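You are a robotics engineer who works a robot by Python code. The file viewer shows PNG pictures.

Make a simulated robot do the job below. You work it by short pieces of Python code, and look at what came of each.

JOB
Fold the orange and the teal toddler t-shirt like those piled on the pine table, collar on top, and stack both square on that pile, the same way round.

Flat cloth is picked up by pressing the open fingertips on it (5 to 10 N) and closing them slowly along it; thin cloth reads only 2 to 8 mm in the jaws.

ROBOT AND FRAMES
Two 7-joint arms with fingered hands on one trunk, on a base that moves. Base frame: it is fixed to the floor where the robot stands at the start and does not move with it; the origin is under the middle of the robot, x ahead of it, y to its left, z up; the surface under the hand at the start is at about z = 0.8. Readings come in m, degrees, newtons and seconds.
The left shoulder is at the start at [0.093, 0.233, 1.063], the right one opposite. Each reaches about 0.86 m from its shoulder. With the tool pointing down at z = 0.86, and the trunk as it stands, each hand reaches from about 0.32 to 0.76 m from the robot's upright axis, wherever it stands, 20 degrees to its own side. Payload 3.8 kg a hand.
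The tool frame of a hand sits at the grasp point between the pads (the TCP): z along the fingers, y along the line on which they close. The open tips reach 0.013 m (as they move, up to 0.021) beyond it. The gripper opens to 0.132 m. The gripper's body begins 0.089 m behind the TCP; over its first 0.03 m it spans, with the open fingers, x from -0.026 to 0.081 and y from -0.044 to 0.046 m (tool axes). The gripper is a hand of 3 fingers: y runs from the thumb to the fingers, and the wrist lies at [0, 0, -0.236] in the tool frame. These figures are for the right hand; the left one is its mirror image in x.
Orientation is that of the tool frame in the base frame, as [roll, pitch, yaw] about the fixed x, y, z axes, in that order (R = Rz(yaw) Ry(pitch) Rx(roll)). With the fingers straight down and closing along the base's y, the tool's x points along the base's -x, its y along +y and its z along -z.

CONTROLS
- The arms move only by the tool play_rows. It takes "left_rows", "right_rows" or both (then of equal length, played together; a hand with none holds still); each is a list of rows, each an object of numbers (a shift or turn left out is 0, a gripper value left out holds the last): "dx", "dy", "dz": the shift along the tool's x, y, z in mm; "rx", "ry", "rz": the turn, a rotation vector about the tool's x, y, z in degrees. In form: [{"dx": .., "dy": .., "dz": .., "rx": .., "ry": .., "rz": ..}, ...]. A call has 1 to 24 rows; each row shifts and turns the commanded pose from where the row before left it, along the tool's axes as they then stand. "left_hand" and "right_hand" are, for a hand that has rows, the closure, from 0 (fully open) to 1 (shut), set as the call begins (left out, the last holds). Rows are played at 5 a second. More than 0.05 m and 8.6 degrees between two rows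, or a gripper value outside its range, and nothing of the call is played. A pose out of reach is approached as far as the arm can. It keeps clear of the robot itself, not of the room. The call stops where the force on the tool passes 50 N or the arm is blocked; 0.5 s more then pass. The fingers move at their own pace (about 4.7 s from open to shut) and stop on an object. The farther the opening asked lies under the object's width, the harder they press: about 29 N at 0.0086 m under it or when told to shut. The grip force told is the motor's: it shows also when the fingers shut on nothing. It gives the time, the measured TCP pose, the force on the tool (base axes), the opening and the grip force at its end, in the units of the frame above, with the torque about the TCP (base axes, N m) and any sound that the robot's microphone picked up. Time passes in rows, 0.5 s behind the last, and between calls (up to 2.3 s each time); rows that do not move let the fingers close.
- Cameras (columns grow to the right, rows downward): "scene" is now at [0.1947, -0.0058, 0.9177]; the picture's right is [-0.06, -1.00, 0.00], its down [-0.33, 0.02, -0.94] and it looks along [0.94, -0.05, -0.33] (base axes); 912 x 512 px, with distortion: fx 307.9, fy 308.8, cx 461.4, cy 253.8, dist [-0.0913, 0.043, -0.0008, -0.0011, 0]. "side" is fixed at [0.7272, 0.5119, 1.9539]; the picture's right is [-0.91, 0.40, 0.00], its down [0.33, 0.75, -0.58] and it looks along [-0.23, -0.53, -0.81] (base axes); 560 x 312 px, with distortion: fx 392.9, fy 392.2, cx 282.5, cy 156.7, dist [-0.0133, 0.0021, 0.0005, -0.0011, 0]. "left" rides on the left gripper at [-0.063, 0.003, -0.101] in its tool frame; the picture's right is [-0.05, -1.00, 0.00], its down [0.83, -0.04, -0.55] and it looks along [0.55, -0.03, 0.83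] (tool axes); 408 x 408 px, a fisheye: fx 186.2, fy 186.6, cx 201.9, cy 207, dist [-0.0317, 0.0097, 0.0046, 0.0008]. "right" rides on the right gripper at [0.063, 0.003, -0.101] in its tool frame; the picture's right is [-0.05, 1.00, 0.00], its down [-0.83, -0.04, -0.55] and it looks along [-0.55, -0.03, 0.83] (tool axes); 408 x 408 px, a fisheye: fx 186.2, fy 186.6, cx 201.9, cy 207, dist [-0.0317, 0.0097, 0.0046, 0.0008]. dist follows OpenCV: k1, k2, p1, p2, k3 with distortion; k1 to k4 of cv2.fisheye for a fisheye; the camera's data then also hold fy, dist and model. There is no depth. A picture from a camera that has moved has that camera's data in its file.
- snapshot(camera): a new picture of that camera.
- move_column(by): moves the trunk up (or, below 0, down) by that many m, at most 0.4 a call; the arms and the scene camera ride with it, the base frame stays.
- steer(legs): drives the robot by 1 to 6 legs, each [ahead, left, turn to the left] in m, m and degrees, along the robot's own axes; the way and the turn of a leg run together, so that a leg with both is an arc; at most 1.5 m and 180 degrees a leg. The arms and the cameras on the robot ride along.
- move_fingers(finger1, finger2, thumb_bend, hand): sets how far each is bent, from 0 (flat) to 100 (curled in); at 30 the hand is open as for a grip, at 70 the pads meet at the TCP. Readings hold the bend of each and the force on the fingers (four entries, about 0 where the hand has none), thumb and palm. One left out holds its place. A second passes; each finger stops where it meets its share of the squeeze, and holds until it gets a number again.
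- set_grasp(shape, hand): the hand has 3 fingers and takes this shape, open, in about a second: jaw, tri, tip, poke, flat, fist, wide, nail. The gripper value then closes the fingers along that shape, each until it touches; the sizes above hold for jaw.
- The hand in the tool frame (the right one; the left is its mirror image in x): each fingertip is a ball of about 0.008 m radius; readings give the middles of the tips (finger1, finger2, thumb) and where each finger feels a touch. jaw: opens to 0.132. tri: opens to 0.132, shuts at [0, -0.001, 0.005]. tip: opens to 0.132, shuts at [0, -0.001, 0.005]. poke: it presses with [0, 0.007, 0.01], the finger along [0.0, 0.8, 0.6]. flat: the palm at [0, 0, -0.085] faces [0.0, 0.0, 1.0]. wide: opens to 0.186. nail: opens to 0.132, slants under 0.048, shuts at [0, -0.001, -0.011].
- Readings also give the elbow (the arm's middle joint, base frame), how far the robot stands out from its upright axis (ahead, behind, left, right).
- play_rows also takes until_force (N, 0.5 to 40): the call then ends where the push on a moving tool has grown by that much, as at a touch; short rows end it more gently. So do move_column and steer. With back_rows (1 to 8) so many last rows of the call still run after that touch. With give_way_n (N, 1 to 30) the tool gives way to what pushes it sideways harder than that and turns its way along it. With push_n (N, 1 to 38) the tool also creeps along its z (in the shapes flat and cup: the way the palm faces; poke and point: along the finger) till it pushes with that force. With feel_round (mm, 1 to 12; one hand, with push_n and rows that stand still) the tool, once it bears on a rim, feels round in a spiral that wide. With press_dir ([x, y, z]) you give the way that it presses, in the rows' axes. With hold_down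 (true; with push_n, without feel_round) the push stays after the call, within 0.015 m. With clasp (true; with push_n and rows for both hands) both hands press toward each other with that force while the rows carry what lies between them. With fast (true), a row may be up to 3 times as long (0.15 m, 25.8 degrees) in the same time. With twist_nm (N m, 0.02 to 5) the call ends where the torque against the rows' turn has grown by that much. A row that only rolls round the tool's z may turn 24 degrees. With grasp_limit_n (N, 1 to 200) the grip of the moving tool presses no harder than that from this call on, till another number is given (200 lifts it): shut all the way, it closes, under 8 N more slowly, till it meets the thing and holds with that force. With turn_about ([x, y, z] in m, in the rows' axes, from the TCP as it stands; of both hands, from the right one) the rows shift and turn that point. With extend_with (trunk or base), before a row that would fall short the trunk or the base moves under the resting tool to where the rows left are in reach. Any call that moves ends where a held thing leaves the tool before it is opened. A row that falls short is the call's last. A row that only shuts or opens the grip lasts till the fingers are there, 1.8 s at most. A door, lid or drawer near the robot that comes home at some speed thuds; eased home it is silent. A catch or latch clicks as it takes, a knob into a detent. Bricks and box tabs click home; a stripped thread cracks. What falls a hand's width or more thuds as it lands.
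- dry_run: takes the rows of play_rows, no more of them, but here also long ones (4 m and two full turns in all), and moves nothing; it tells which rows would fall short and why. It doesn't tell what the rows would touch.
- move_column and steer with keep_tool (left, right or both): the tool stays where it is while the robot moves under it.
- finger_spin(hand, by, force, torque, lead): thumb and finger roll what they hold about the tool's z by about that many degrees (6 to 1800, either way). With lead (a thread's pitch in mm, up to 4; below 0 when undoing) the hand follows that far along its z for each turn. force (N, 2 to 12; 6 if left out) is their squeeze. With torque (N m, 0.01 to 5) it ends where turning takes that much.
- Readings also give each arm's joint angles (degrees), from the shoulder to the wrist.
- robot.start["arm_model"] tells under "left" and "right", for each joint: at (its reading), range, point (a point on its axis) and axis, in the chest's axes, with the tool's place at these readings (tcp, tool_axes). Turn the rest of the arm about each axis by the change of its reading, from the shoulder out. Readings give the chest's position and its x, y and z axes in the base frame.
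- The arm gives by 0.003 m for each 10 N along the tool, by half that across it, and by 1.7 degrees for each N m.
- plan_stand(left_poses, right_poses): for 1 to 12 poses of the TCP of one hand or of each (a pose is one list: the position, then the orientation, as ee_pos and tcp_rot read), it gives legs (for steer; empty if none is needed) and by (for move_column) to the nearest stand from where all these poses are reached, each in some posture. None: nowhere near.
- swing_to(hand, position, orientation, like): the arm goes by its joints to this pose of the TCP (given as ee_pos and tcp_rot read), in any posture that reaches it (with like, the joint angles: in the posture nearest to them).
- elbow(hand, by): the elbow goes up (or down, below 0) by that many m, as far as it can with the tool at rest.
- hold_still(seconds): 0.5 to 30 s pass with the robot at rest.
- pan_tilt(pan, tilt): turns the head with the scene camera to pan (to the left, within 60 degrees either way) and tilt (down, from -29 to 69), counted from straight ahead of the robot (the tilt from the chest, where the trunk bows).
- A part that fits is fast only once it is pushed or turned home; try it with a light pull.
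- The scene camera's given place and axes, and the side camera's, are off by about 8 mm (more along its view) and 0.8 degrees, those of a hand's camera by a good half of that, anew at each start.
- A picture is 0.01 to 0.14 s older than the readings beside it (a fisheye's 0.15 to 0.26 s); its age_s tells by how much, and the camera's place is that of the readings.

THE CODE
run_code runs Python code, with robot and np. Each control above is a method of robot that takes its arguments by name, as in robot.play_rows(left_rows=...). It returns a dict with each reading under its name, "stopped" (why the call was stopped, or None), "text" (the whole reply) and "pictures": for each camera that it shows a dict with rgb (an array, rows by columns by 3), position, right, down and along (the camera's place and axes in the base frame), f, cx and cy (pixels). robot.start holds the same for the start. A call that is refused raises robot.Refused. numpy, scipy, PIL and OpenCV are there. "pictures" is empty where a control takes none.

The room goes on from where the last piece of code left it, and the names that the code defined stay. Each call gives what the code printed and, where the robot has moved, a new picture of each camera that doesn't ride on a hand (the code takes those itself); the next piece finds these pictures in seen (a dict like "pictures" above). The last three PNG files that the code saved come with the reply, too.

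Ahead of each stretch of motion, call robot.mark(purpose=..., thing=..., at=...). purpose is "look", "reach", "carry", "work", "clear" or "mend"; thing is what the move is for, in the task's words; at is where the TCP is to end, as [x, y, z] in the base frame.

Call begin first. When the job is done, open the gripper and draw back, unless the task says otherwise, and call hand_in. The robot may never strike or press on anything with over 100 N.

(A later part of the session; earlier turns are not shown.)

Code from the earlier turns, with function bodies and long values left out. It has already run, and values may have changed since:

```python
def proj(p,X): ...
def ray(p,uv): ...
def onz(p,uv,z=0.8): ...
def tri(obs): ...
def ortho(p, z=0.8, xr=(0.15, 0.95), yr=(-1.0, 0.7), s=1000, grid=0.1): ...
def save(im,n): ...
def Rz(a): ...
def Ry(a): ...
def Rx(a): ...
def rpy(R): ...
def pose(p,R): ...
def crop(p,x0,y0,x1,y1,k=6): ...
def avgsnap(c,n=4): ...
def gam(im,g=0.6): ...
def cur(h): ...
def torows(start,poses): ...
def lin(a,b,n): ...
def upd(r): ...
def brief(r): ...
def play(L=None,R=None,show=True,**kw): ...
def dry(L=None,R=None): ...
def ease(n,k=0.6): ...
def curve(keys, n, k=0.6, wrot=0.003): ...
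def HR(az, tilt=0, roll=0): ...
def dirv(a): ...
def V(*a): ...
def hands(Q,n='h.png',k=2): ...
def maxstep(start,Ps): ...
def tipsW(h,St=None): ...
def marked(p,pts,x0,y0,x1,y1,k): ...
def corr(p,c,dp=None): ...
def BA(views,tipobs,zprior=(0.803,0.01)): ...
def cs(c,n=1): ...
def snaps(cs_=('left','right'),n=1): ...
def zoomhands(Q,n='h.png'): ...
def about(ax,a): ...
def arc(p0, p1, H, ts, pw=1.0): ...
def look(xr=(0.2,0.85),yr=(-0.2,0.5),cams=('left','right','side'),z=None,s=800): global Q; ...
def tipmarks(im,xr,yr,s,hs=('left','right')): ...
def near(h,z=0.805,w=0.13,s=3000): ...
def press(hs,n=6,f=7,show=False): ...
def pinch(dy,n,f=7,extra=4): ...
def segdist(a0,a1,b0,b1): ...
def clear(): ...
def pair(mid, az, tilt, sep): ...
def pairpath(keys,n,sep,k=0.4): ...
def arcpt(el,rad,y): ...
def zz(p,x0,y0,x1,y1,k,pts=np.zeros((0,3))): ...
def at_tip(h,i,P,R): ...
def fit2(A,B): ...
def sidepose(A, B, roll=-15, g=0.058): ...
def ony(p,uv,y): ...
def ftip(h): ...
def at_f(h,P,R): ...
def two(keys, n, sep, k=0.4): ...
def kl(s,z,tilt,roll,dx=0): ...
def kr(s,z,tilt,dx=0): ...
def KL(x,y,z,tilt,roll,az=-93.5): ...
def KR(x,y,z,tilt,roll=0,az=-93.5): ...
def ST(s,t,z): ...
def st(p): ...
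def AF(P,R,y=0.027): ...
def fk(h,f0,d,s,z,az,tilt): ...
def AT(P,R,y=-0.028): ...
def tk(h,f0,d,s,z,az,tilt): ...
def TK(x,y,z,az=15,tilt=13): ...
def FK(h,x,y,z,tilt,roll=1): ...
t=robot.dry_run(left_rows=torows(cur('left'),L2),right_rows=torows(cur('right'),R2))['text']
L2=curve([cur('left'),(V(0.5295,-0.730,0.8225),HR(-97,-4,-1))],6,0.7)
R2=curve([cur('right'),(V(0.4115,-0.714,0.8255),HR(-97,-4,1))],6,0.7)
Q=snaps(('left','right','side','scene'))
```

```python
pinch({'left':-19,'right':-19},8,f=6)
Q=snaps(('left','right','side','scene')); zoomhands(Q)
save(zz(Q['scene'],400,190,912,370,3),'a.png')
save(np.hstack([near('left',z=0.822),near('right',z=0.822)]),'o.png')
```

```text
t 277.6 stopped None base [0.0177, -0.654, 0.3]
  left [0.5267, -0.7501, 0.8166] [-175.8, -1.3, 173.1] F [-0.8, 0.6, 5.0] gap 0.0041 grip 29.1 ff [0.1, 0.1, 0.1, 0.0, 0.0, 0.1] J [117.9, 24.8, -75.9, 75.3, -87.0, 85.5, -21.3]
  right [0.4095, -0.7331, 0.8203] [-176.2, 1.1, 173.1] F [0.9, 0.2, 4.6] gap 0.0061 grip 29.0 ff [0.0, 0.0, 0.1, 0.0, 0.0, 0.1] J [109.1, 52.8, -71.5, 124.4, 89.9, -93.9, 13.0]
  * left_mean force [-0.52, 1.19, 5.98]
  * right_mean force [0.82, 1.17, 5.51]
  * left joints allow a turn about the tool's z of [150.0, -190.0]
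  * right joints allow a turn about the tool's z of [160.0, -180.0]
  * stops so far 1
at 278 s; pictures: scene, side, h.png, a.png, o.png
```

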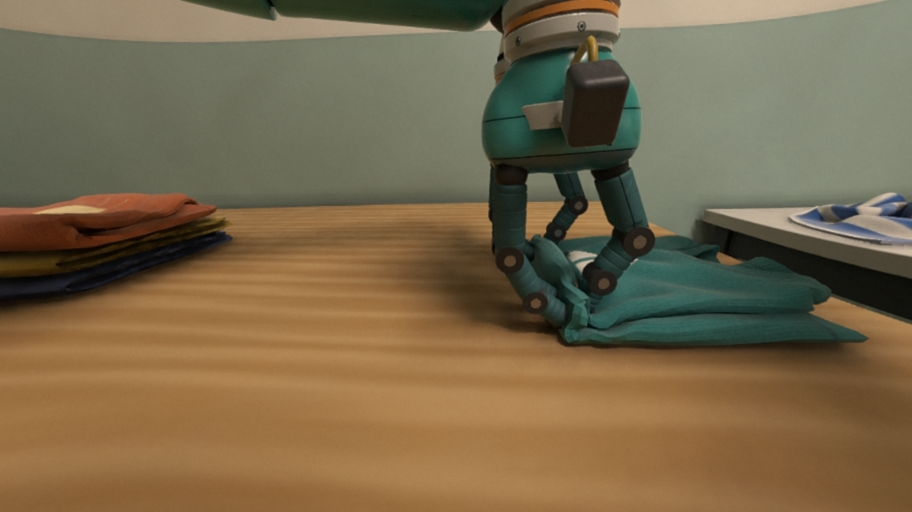

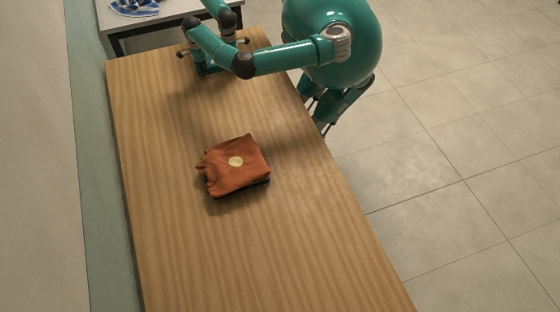

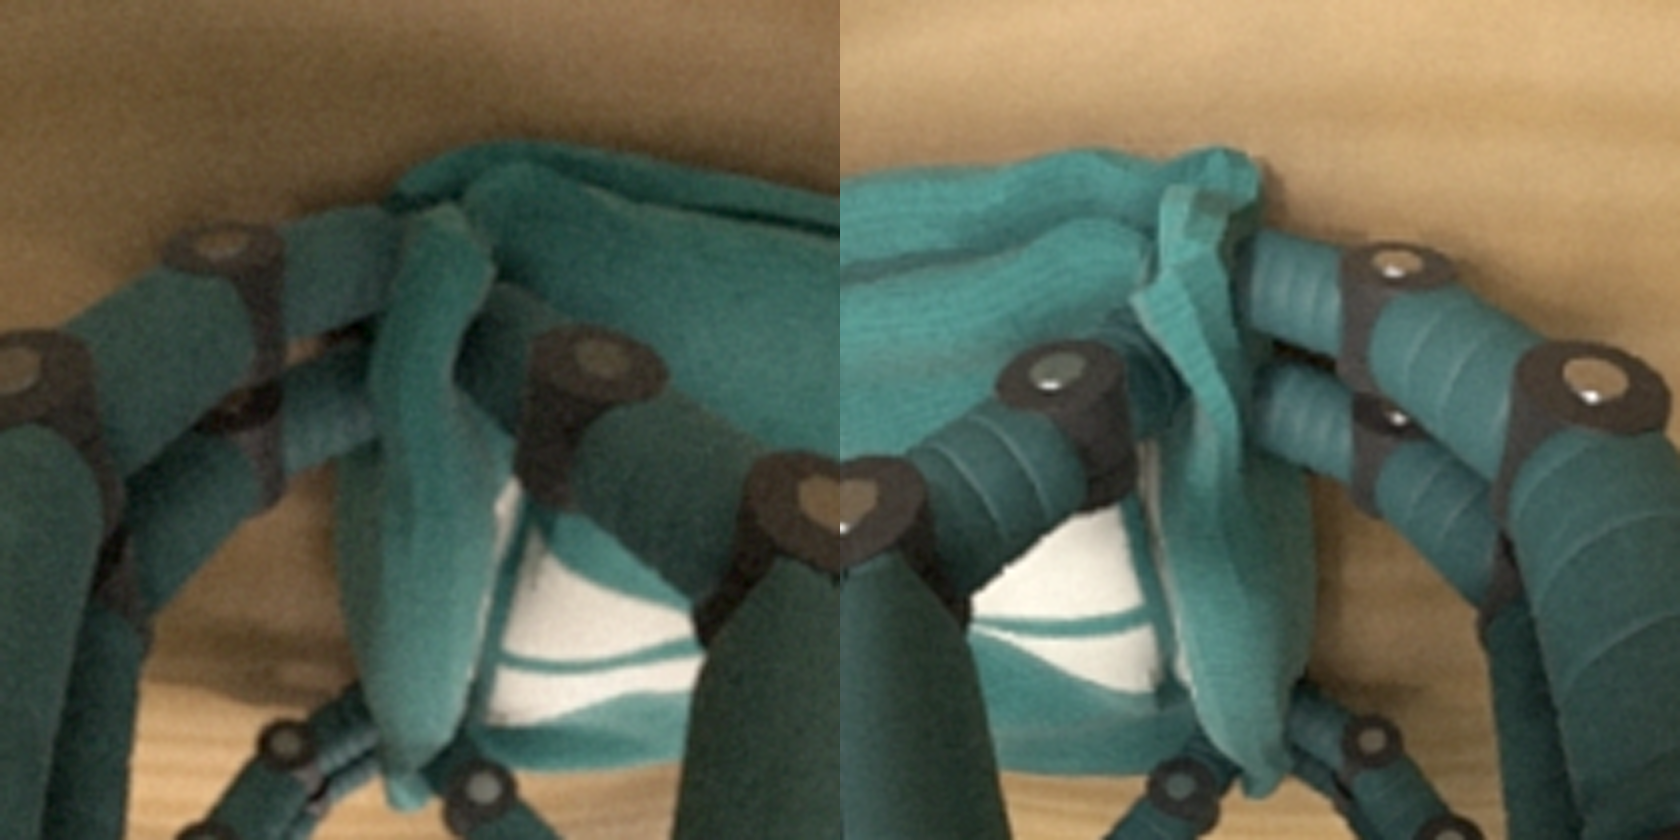

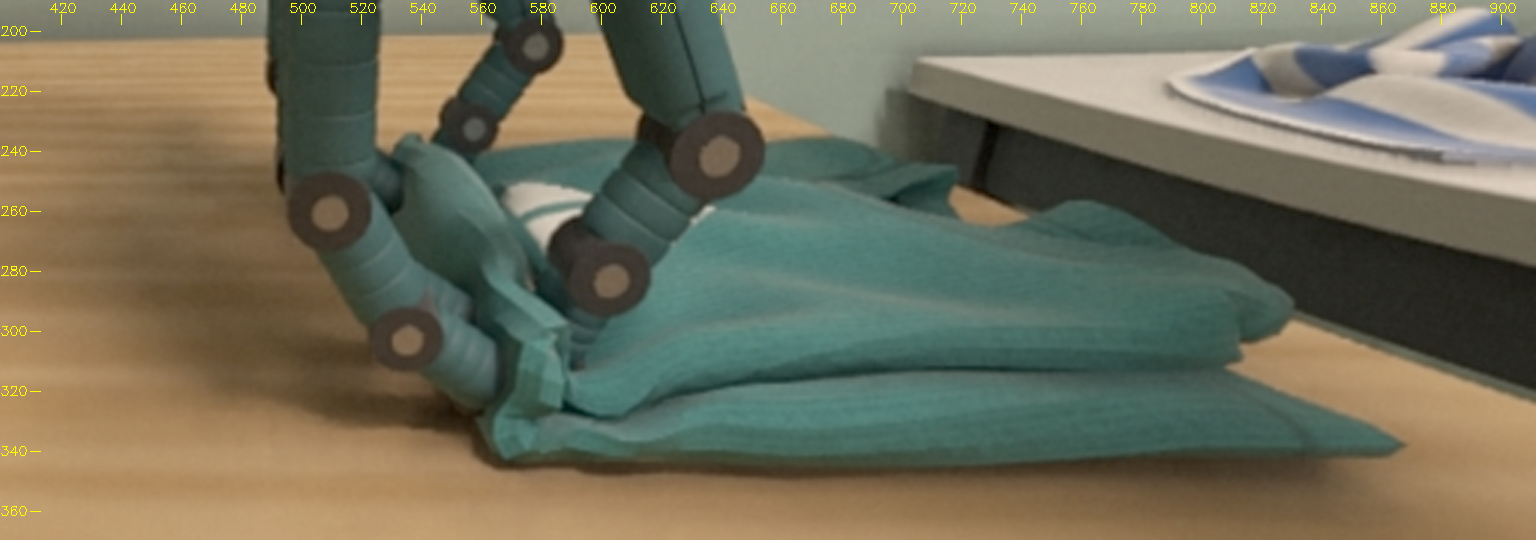

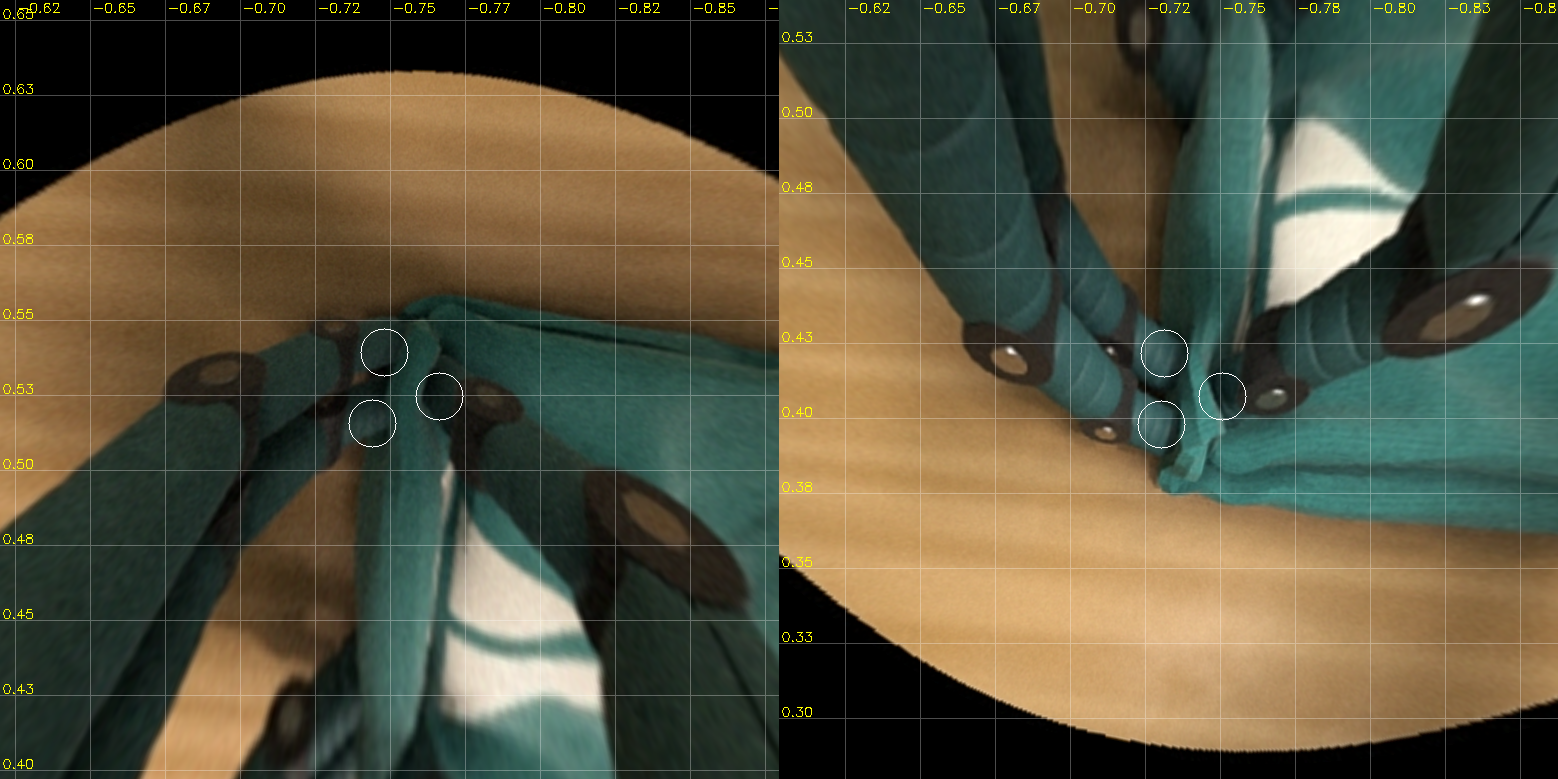

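```python
pl,pr=cur('left')[0],cur('right')[0]; mid=(pl+pr)/2; sepP=np.linalg.norm((pl-pr)[:2]); azP=np.degrees(np.arctan2(*(pl-pr)[1::-1]))-90
print(mid,sepP,azP)
K=[[*mid,azP,-4,-1,-4,1],
   [0.465,-0.755,0.89,azP,-8,-1,-8,1],
   [0.466,-0.765,0.98,azP+3,-8,-1,-8,1],
   [0.49,-0.745,1.04,azP+25,-10,-1,-10,1],
   [0.55,-0.70,1.075,azP+62,-16,-1,-16,1],
   [0.635,-0.654,1.085,-2.7,-25,-1,-25,1]]
LL,RL=two(K,24,sepP,k=0.35)
print(maxstep(cur('left'),LL),maxstep(cur('right'),RL))
t=robot.dry_run(left_rows=torows(cur('left'),LL),right_rows=torows(cur('right'),RL))['text']; print(t[:600])
```

```text
[ 0.4681  -0.7416   0.81845] 0.118426517300814 -98.2532600378036
(np.float64(24.203234072443053), np.float64(7.703549453129047)) (np.float64(24.417542894484164), np.float64(7.703549453129045))
every row is in reach
left fingertips at the last pose, as now bent (base frame): [[0.637, -0.585, 1.076], [0.634, -0.608, 1.077], [0.653, -0.597, 1.087]]
right fingertips at the last pose, as now bent (base frame): [[0.632, -0.726, 1.078], [0.631, -0.702, 1.078], [0.649, -0.715, 1.088]]
at 279 s; pictures: scene, side
```

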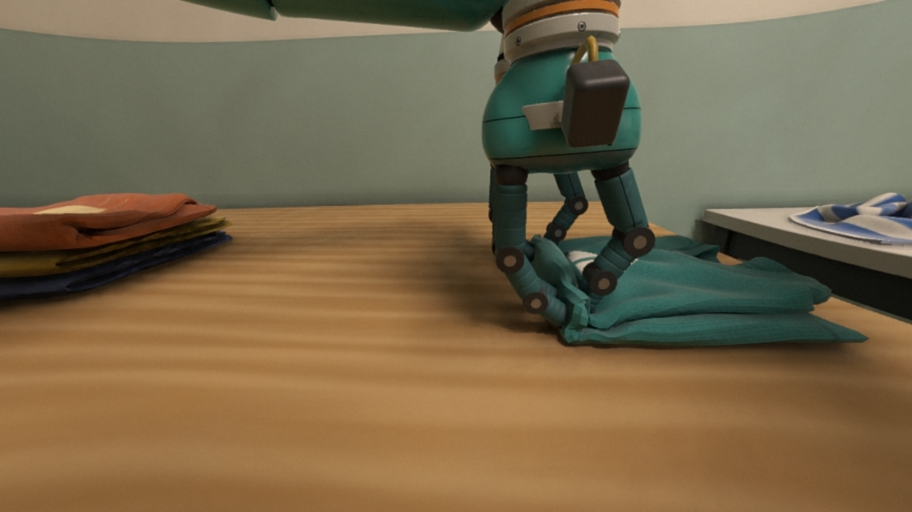

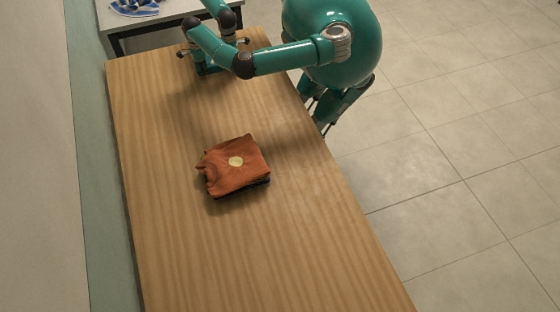

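```python
robot.mark(purpose='carry',thing='folded teal t-shirt: to the pile',at=[float(v) for v in LL[-1][0]])
play(LL,RL); print(clear())
Q=snaps(('left','right','side','scene')); hands(Q)
save(np.hstack([zz(Q['scene'],330,20,570,280,3),zz(Q['side'],140,0,270,130,6)]),'a.png')
```

```text
t 284.6 stopped None base [0.0177, -0.654, 0.3]
  left [0.6374, -0.5968, 1.0832] [-154.8, -0.5, -93.1] F [-0.4, -0.8, -0.9] gap 0.0041 grip 29.0 ff [0.1, 0.0, 0.1, 0.0, 0.1, 0.0] J [138.6, 49.3, -72.6, 79.5, -90.3, 93.7, 58.1]
  right [0.6325, -0.7142, 1.0828] [-155.1, 0.7, -92.5] F [0.2, 0.6, 0.2] gap 0.0049 grip 28.9 ff [0.1, 0.0, 0.0, 0.0, 0.0, 0.0] J [142.4, 50.0, -78.8, 80.4, 92.8, -92.3, -115.5]
  * left joints allow a turn about the tool's z of [230.0, -110.0]
  * right joints allow a turn about the tool's z of [290.0, -50.0]
  * stops so far 1
elbows {'left': array([ 0.393 , -0.3459,  1.2012]), 'right': array([ 0.387 , -0.961 ,  1.2171])} fore-fore 0.123
None
at 285 s; pictures: scene, side, h.png, a.png
```

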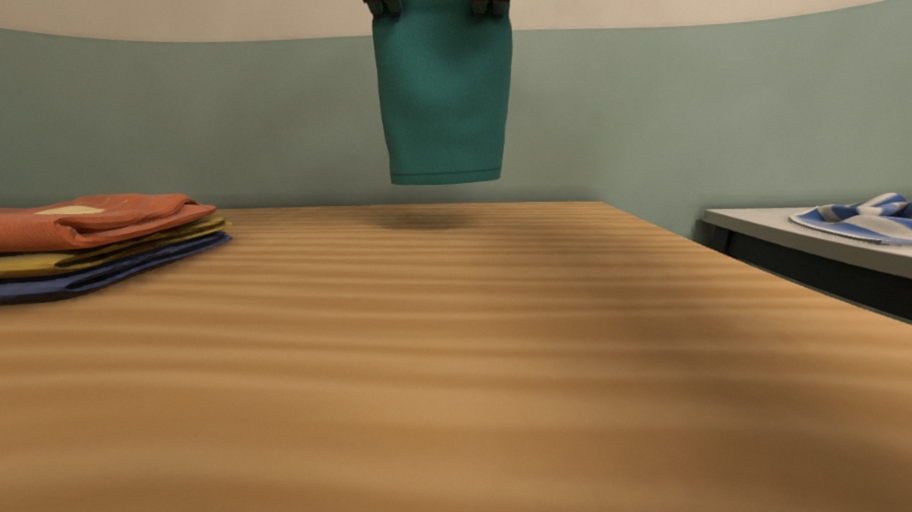

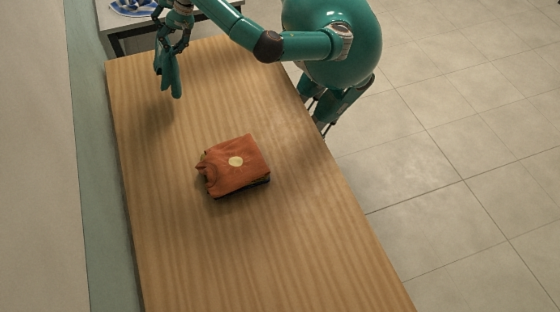

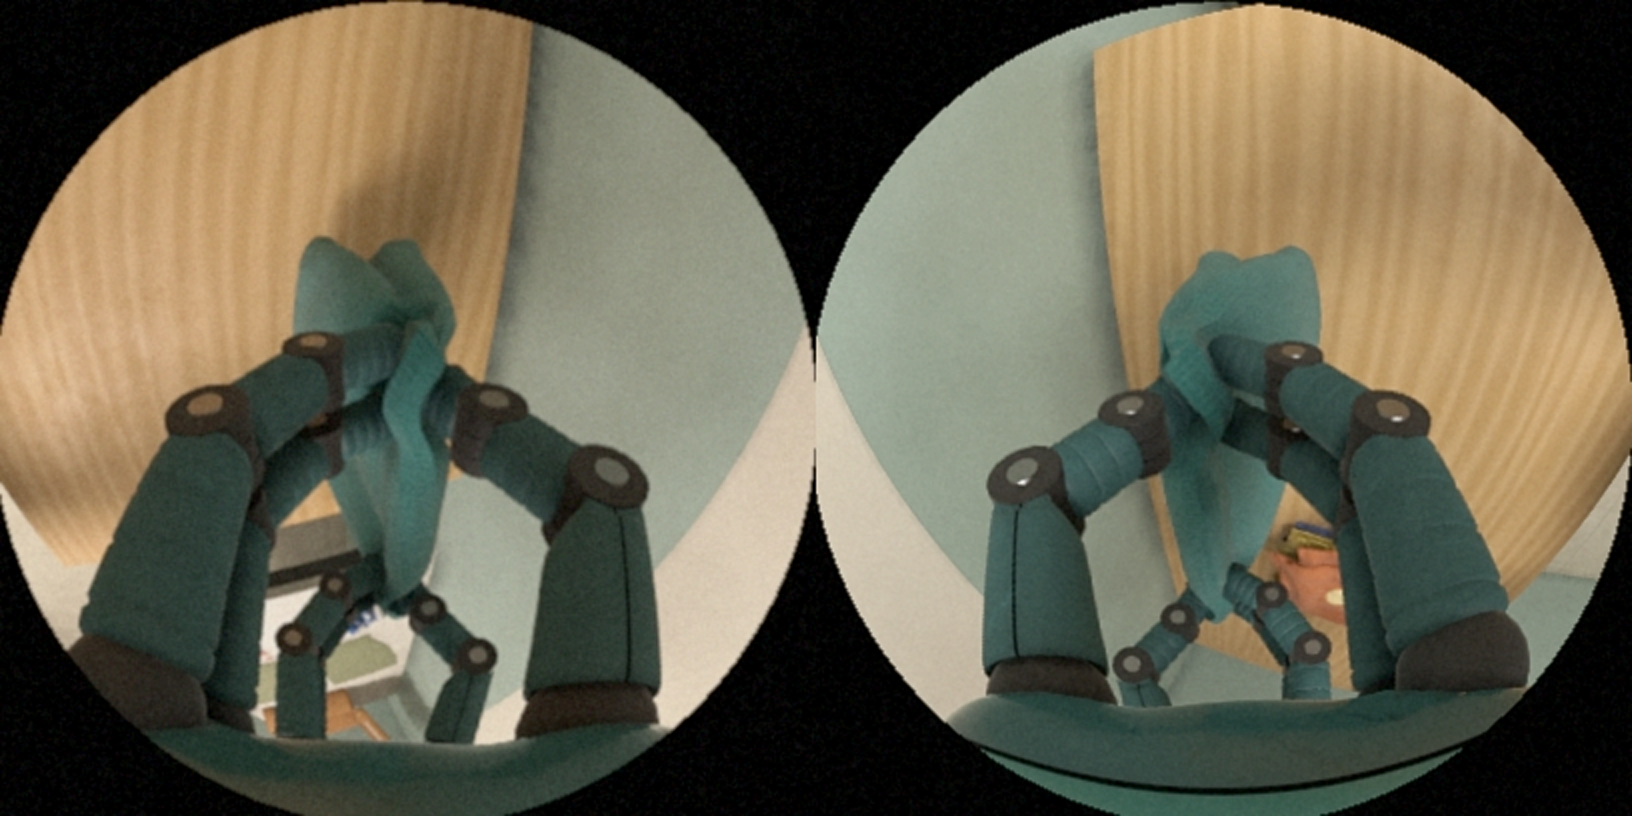

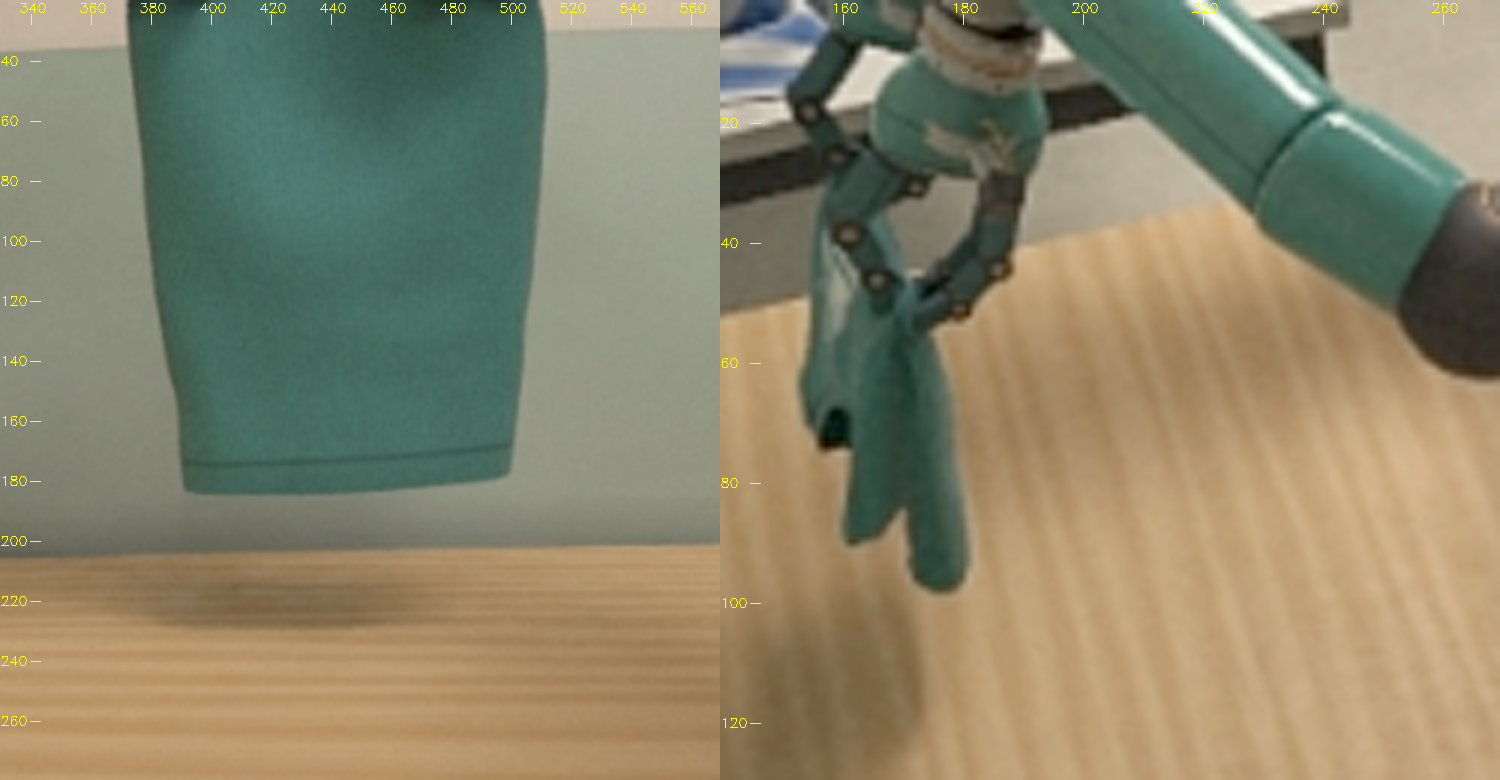

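```python
print(Q['scene']['position'])
print(tri([(Q['scene'],(391,183)),(Q['side'],(176,98))]))
print(ony(Q['side'],[(176,98),(162,90),(158,73)],-0.572), ony(Q['side'],[(158,73)],-0.71))
for uv,x in [((391,183),0.63),((499,178),0.63),((445,184),0.63),((130,194),0.63),((60,203),0.56)]:
    D=ray(Q['scene'],[uv])[0];o=np.asarray(Q['scene']['position']);print(uv,np.round(o+D*(x-o[0])/D[0],3))
save(ortho(Q['side'],z=0.865,xr=(0.42,0.76),yr=(-0.40,-0.07),s=2400,grid=0.025),'a.png')
save(zz(Q['scene'],0,170,260,320,6),'o.png')
```

```text
[ 0.21838181 -0.66476088  0.92347065]
(array([ 0.67352818, -0.57901884,  0.87970277]), [0.003243029292754189, 0.003243029292754125])
[[ 0.67463067 -0.572       0.89102178]
 [ 0.71266032 -0.572       0.94815708]
 [ 0.70654867 -0.572       1.02671388]] [[ 0.70403318 -0.71        0.90881656]]
(391, 183) [ 0.63  -0.585  0.882]
(499, 178) [ 0.63  -0.727  0.885]
(445, 184) [ 0.63  -0.656  0.878]
(130, 194) [ 0.63  -0.236  0.879]
(60, 203) [ 0.56  -0.239  0.877]
at 285 s; pictures: a.png, o.png
```

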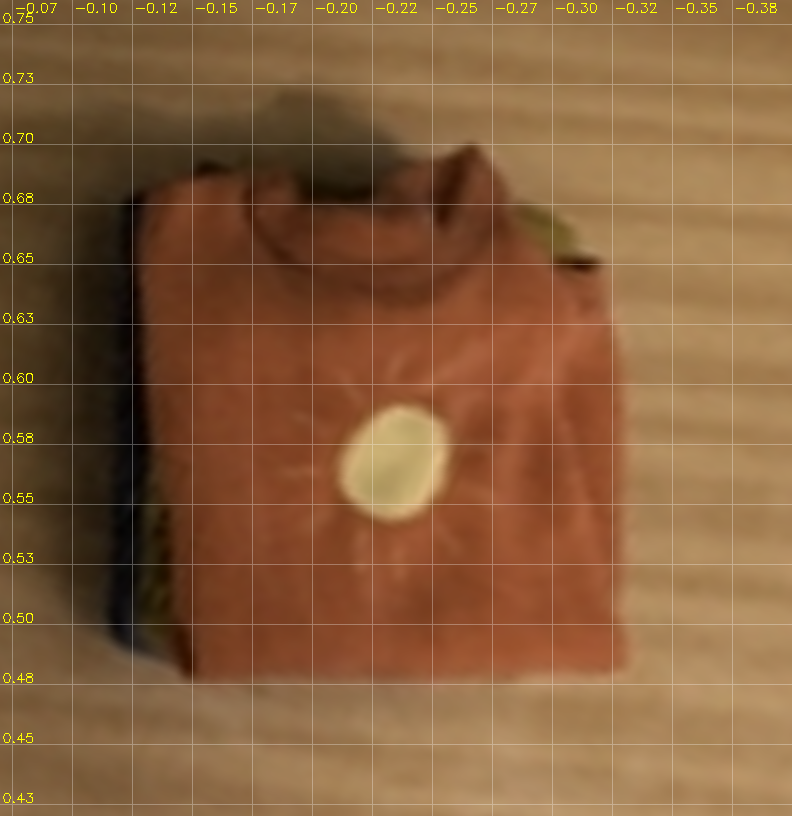

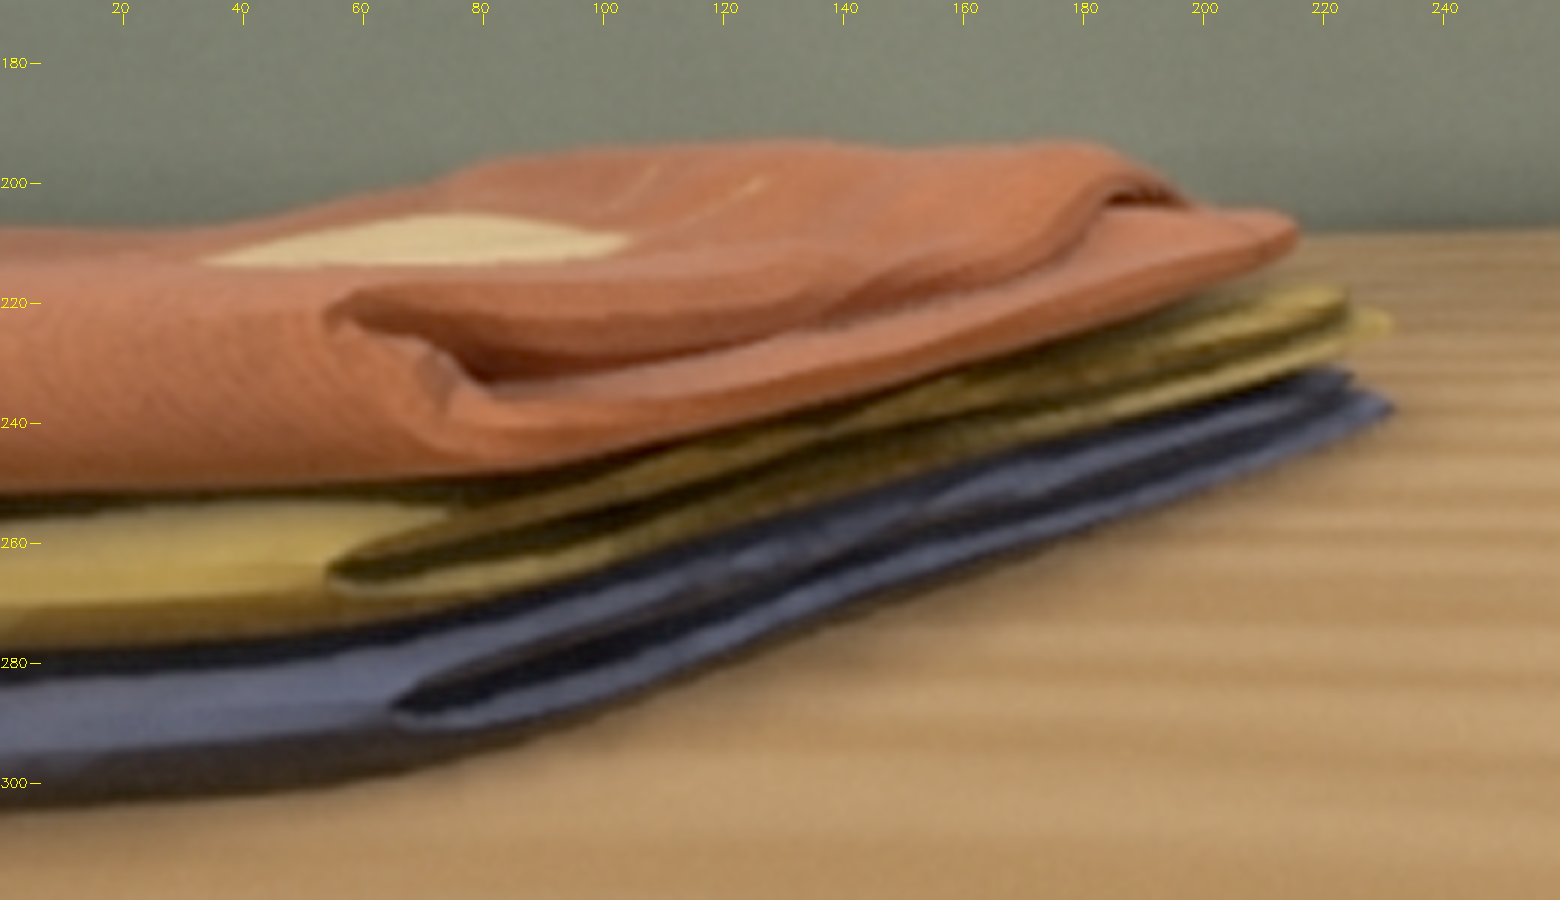

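```python
pl,pr=cur('left')[0],cur('right')[0]; mid=(pl+pr)/2
K=[[*mid,-2.7,-25,-1,-25,1],[0.655,mid[1],1.12,-2.7,-25,-1,-25,1]]
LL,RL=two(K,4,sepP,k=0.6)
robot.mark(purpose='carry',thing='folded teal t-shirt: to the pile',at=[0.658,-0.176,1.12])
play(LL,RL,show=False)
r=upd(robot.steer(legs=[[0.002,0.421,0]])); brief(r)
Q=snaps(('left','right','side','scene')); hands(Q)
save(np.hstack([zz(Q['scene'],300,60,620,320,3),zz(Q['side'],150,70,290,200,6)]),'a.png')
```

```text
t 290.1 stopped None base [0.018, -0.2327, -0.2]
  left [0.6584, -0.1728, 1.1199] [-154.9, -0.8, -93.5] F [-0.5, -0.5, -1.2] gap 0.0038 grip 29.3 ff [0.0, 0.0, 0.0, 0.1, 0.1, 0.0] J [141.7, 45.7, -72.1, 67.8, -89.8, 95.7, 50.7]
  right [0.652, -0.2914, 1.1195] [-155.1, 1.2, -92.3] F [0.1, 0.4, -0.3] gap 0.0049 grip 29.8 ff [0.0, 0.0, 0.0, 0.1, 0.0, 0.0] J [144.6, 46.6, -77.5, 69.4, 93.1, -94.8, -122.8]
  * stops so far 1
at 290 s; pictures: scene, side, h.png, a.png
```

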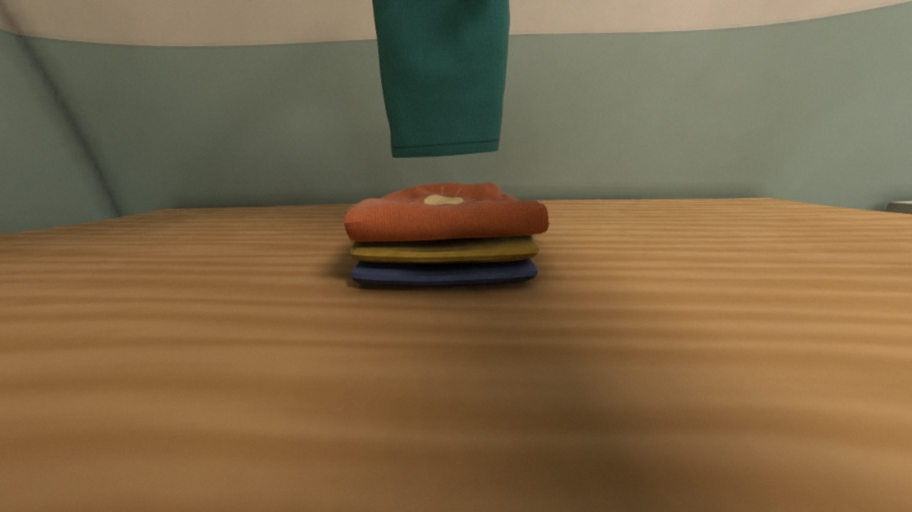

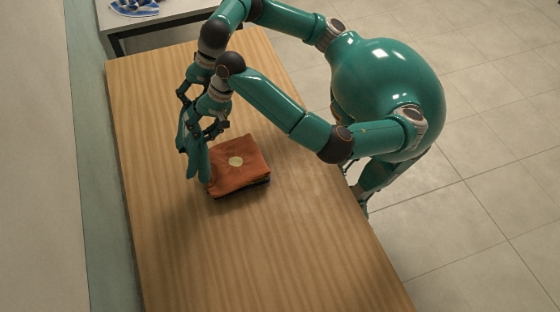

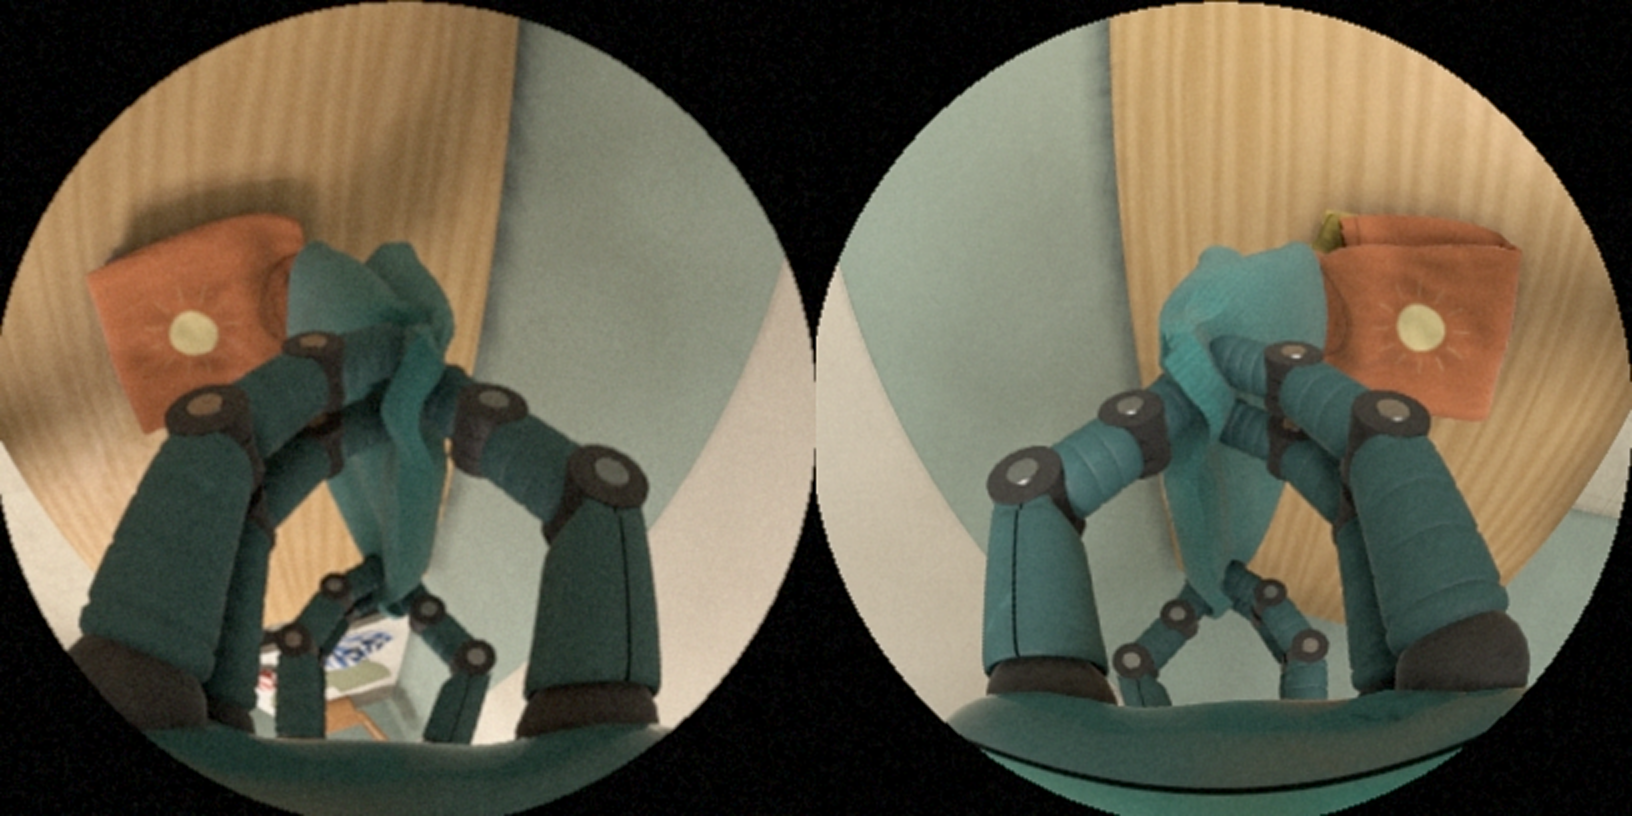

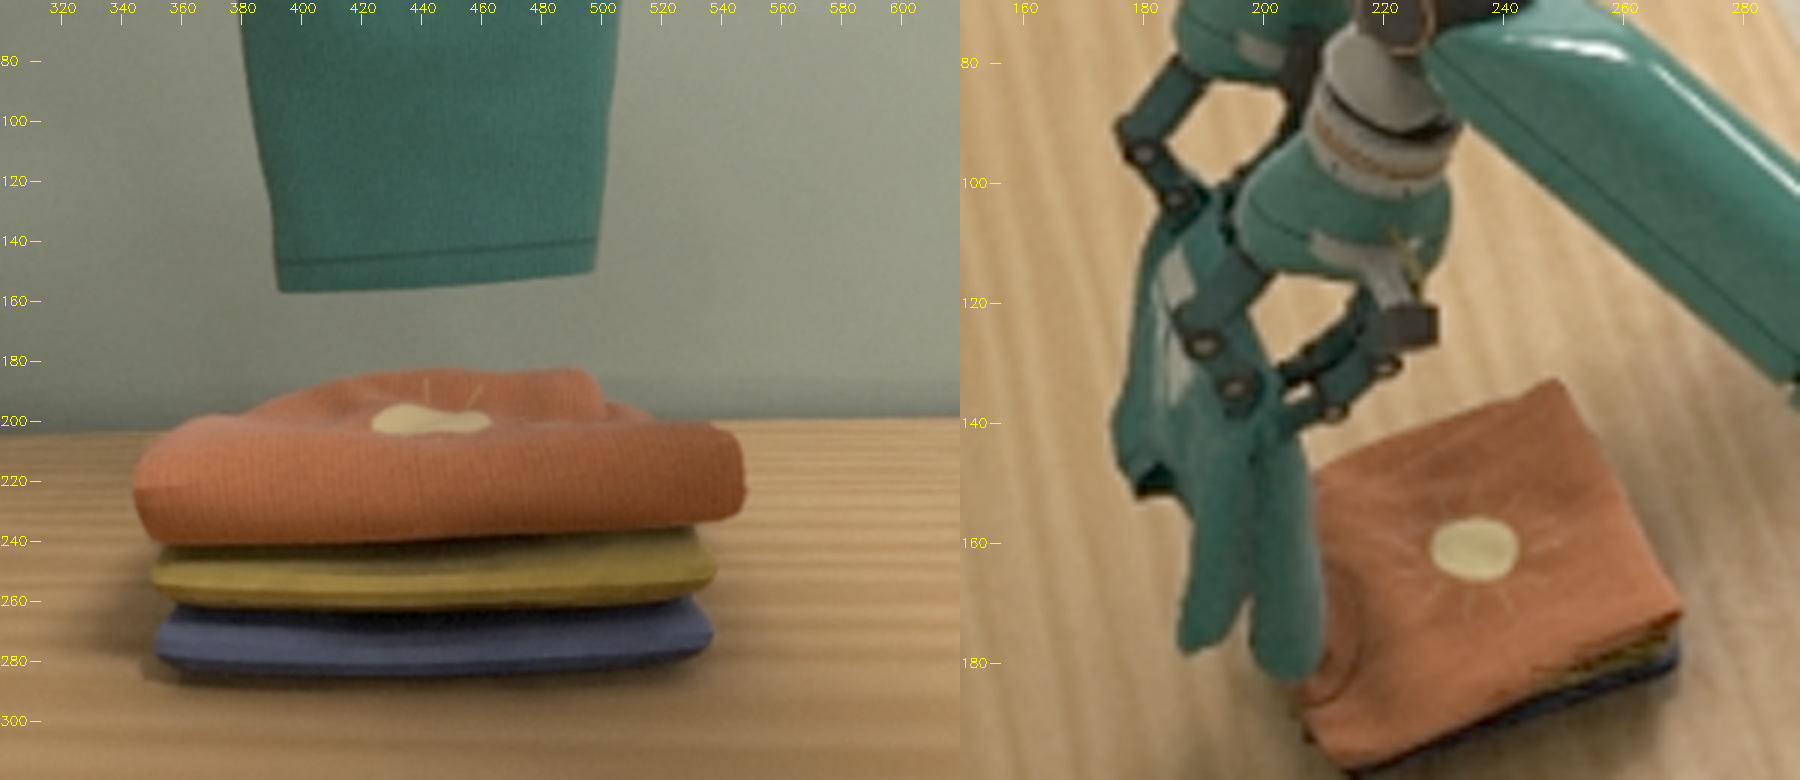

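```python
print(Q['scene']['position'])
print('hemL',tri([(Q['scene'],(392,157)),(Q['side'],(204,183))]))
print('hemL2',tri([(Q['left'],(160,121)),(Q['side'],(204,183))]))
print('sun',tri([(Q['left'],(97,166)),(Q['right'],(302.5,163.5)),(Q['side'],(235,161))]))
print('orange NL',tri([(Q['left'],(44,137)),(Q['scene'],(345,220)),(Q['side'],(269,171))]))
print('orange NR',tri([(Q['right'],(352,125)),(Q['scene'],(547,212)),(Q['side'],(249,133))]))
for uv,x in [((392,157),0.69),((498,150),0.69),((445,183),0.63),((445,203),0.49),((445,250),0.478),((351,252),0.485),((538,249),0.485)]:
    D=ray(Q['scene'],[uv])[0];o=np.asarray(Q['scene']['position']);print(uv,np.round(o+D*(x-o[0])/D[0],3))
save(np.hstack([ortho(Q[c],z=0.868,xr=(0.42,0.76),yr=(-0.40,-0.07),s=1800,grid=0.025) for c in ('left','right','side')]),'o.png')
pl,pr=cur('left')[0],cur('right')[0]; mid=(pl+pr)/2; print(mid)
yc=-0.2335
K=[[*mid,-3.0,-25,-1,-25,1],
   [0.651,yc,1.08,-2.7,-27,-1,-27,1],
   [0.627,yc,1.045,-2.7,-31,-1,-31,1],
   [0.587,yc,1.0,-2.5,-38,-1,-38,1],
   [0.542,yc,0.95,-2.3,-45,-1,-45,1],
   [0.498,yc,0.90,-2.2,-52,-1,-52,1]]
LL,RL=two(K,20,sepP,k=0.3)
print(maxstep(cur('left'),LL),maxstep(cur('right'),RL))
t=robot.dry_run(left_rows=torows(cur('left'),LL),right_rows=torows(cur('right'),RL))['text']; print(t[:600])
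```

```text
[ 0.21936763 -0.23998049  0.92346972]
hemL (array([ 0.69083912, -0.15784233,  0.91501235]), [0.0033273471259518375, 0.0033273471259518544])
hemL2 (array([ 0.68930488, -0.16330094,  0.91052274]), [0.0022039591755121813, 0.0022039591755121752])
sun (array([ 0.56855609, -0.23405868,  0.86277156]), [0.002970339750348501, 0.0018683285530177588, 0.002006956979628839])
orange NL (array([ 0.48024853, -0.14788817,  0.86795721]), [0.0014044774979436745, 0.0007743838370430011, 0.0017195274085593638])
orange NR (array([ 0.4833661 , -0.32500355,  0.86844138]), [0.0006198655272605087, 0.0008954840306974176, 0.000562272734824177])
(392, 157) [ 0.69  -0.155  0.913]
(498, 150) [ 0.69  -0.311  0.919]
(445, 183) [ 0.63  -0.232  0.88 ]
(445, 203) [ 0.49  -0.234  0.877]
(445, 250) [ 0.478 -0.233  0.838]
(351, 252) [ 0.485 -0.147  0.836]
(538, 249) [ 0.485 -0.318  0.834]
[ 0.6552 -0.2321  1.1197]
(np.float64(16.248979875424713), np.float64(1.9349515081722146)) (np.float64(16.154959638071794), np.float64(1.9349515081722157))
every row is in reach
left fingertips at the last pose, as now bent (base frame): [[0.504, -0.163, 0.894], [0.501, -0.187, 0.894], [0.512, -0.175, 0.91]]
right fingertips at the last pose, as now bent (base frame): [[0.499, -0.305, 0.896], [0.498, -0.28, 0.896], [0.508, -0.293, 0.911]]
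at 291 s; pictures: scene, side, o.png
```

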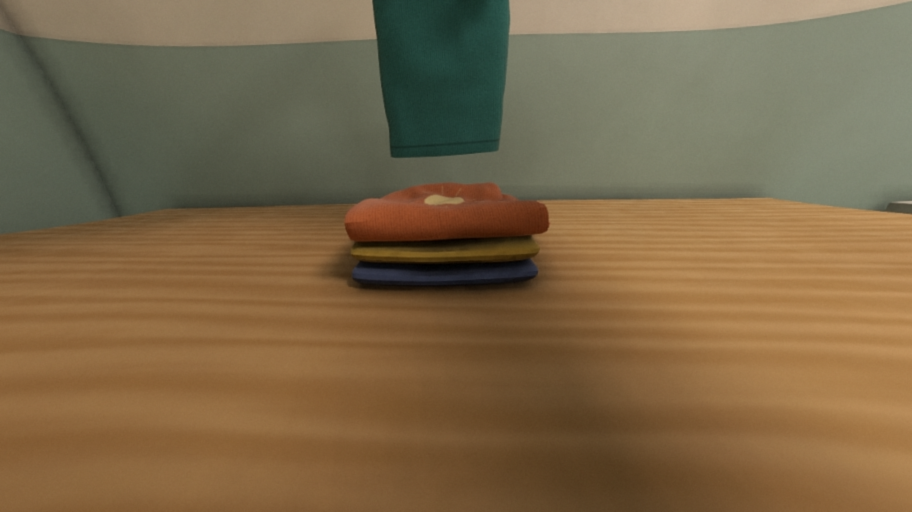

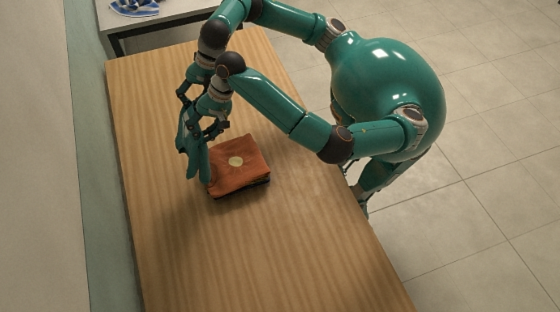

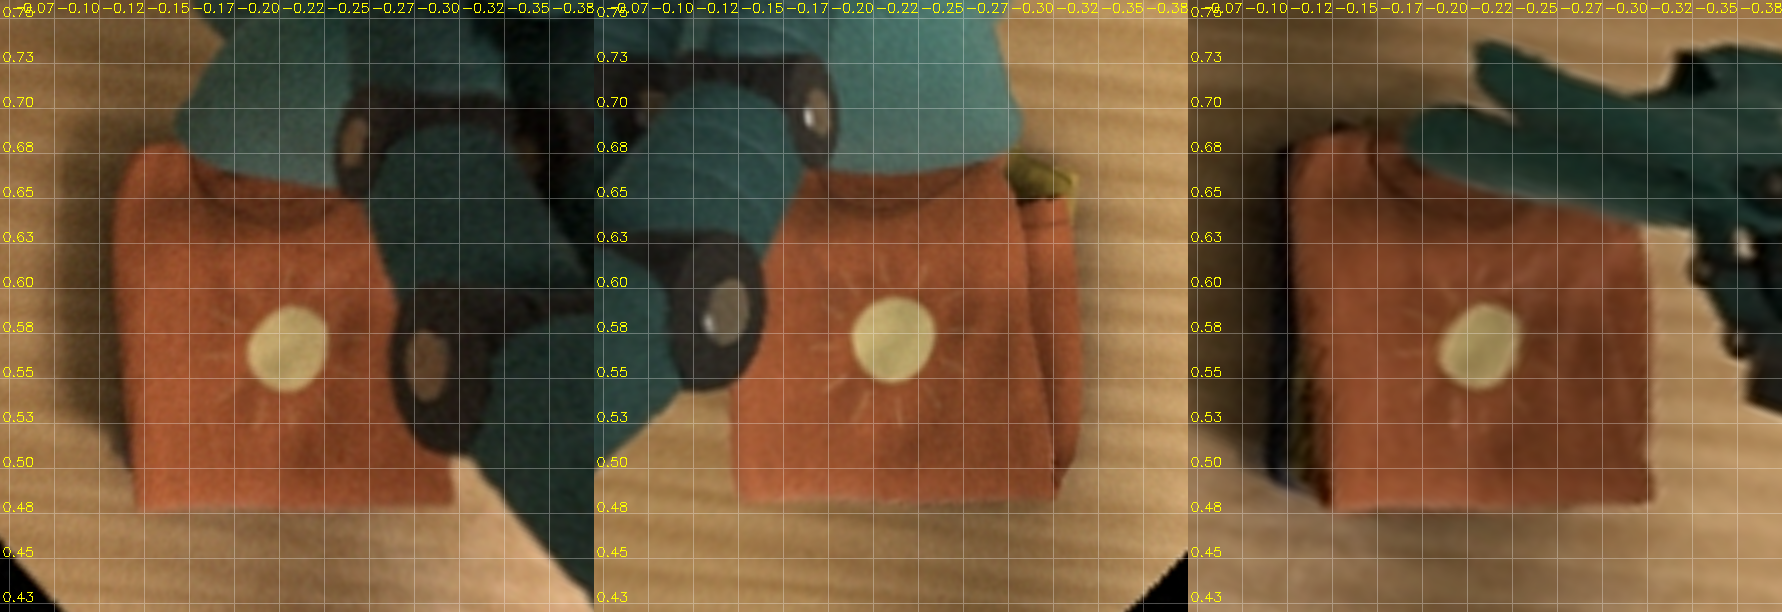

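```python
K[-1][2]=0.904; K[-1][0]=0.499
LL,RL=two(K,20,sepP,k=0.3)
robot.mark(purpose='carry',thing='folded teal t-shirt: lay it on the pile',at=[float(v) for v in LL[-1][0]])
play(LL[:11],RL[:11])
Q=snaps(('left','right','side','scene')); hands(Q)
save(np.hstack([zz(Q['scene'],300,40,620,300,3),zz(Q['side'],160,90,290,220,6)]),'a.png')
```

```text
t 293.8 stopped None base [0.018, -0.2327, -0.2]
  left [0.5834, -0.1745, 0.9921] [-141.2, -0.9, -93.2] F [-0.9, -0.7, -1.0] gap 0.0041 grip 29.9 ff [0.1, 0.1, 0.0, 0.0, 0.0, 0.1] J [131.0, 58.0, -76.7, 115.4, -108.7, 85.2, 85.5]
  right [0.5777, -0.2923, 0.9926] [-141.4, 0.9, -91.8] F [0.3, 0.3, 0.1] gap 0.0049 grip 28.8 ff [0.1, 0.0, 0.1, 0.0, 0.0, 0.0] J [135.9, 58.1, -82.2, 116.0, 73.4, -85.1, -88.4]
  * left joints allow a turn about the tool's z of [260.0, -90.0]
  * right joints allow a turn about the tool's z of [270.0, -80.0]
  * stops so far 1
at 294 s; pictures: scene, side, h.png, a.png
```

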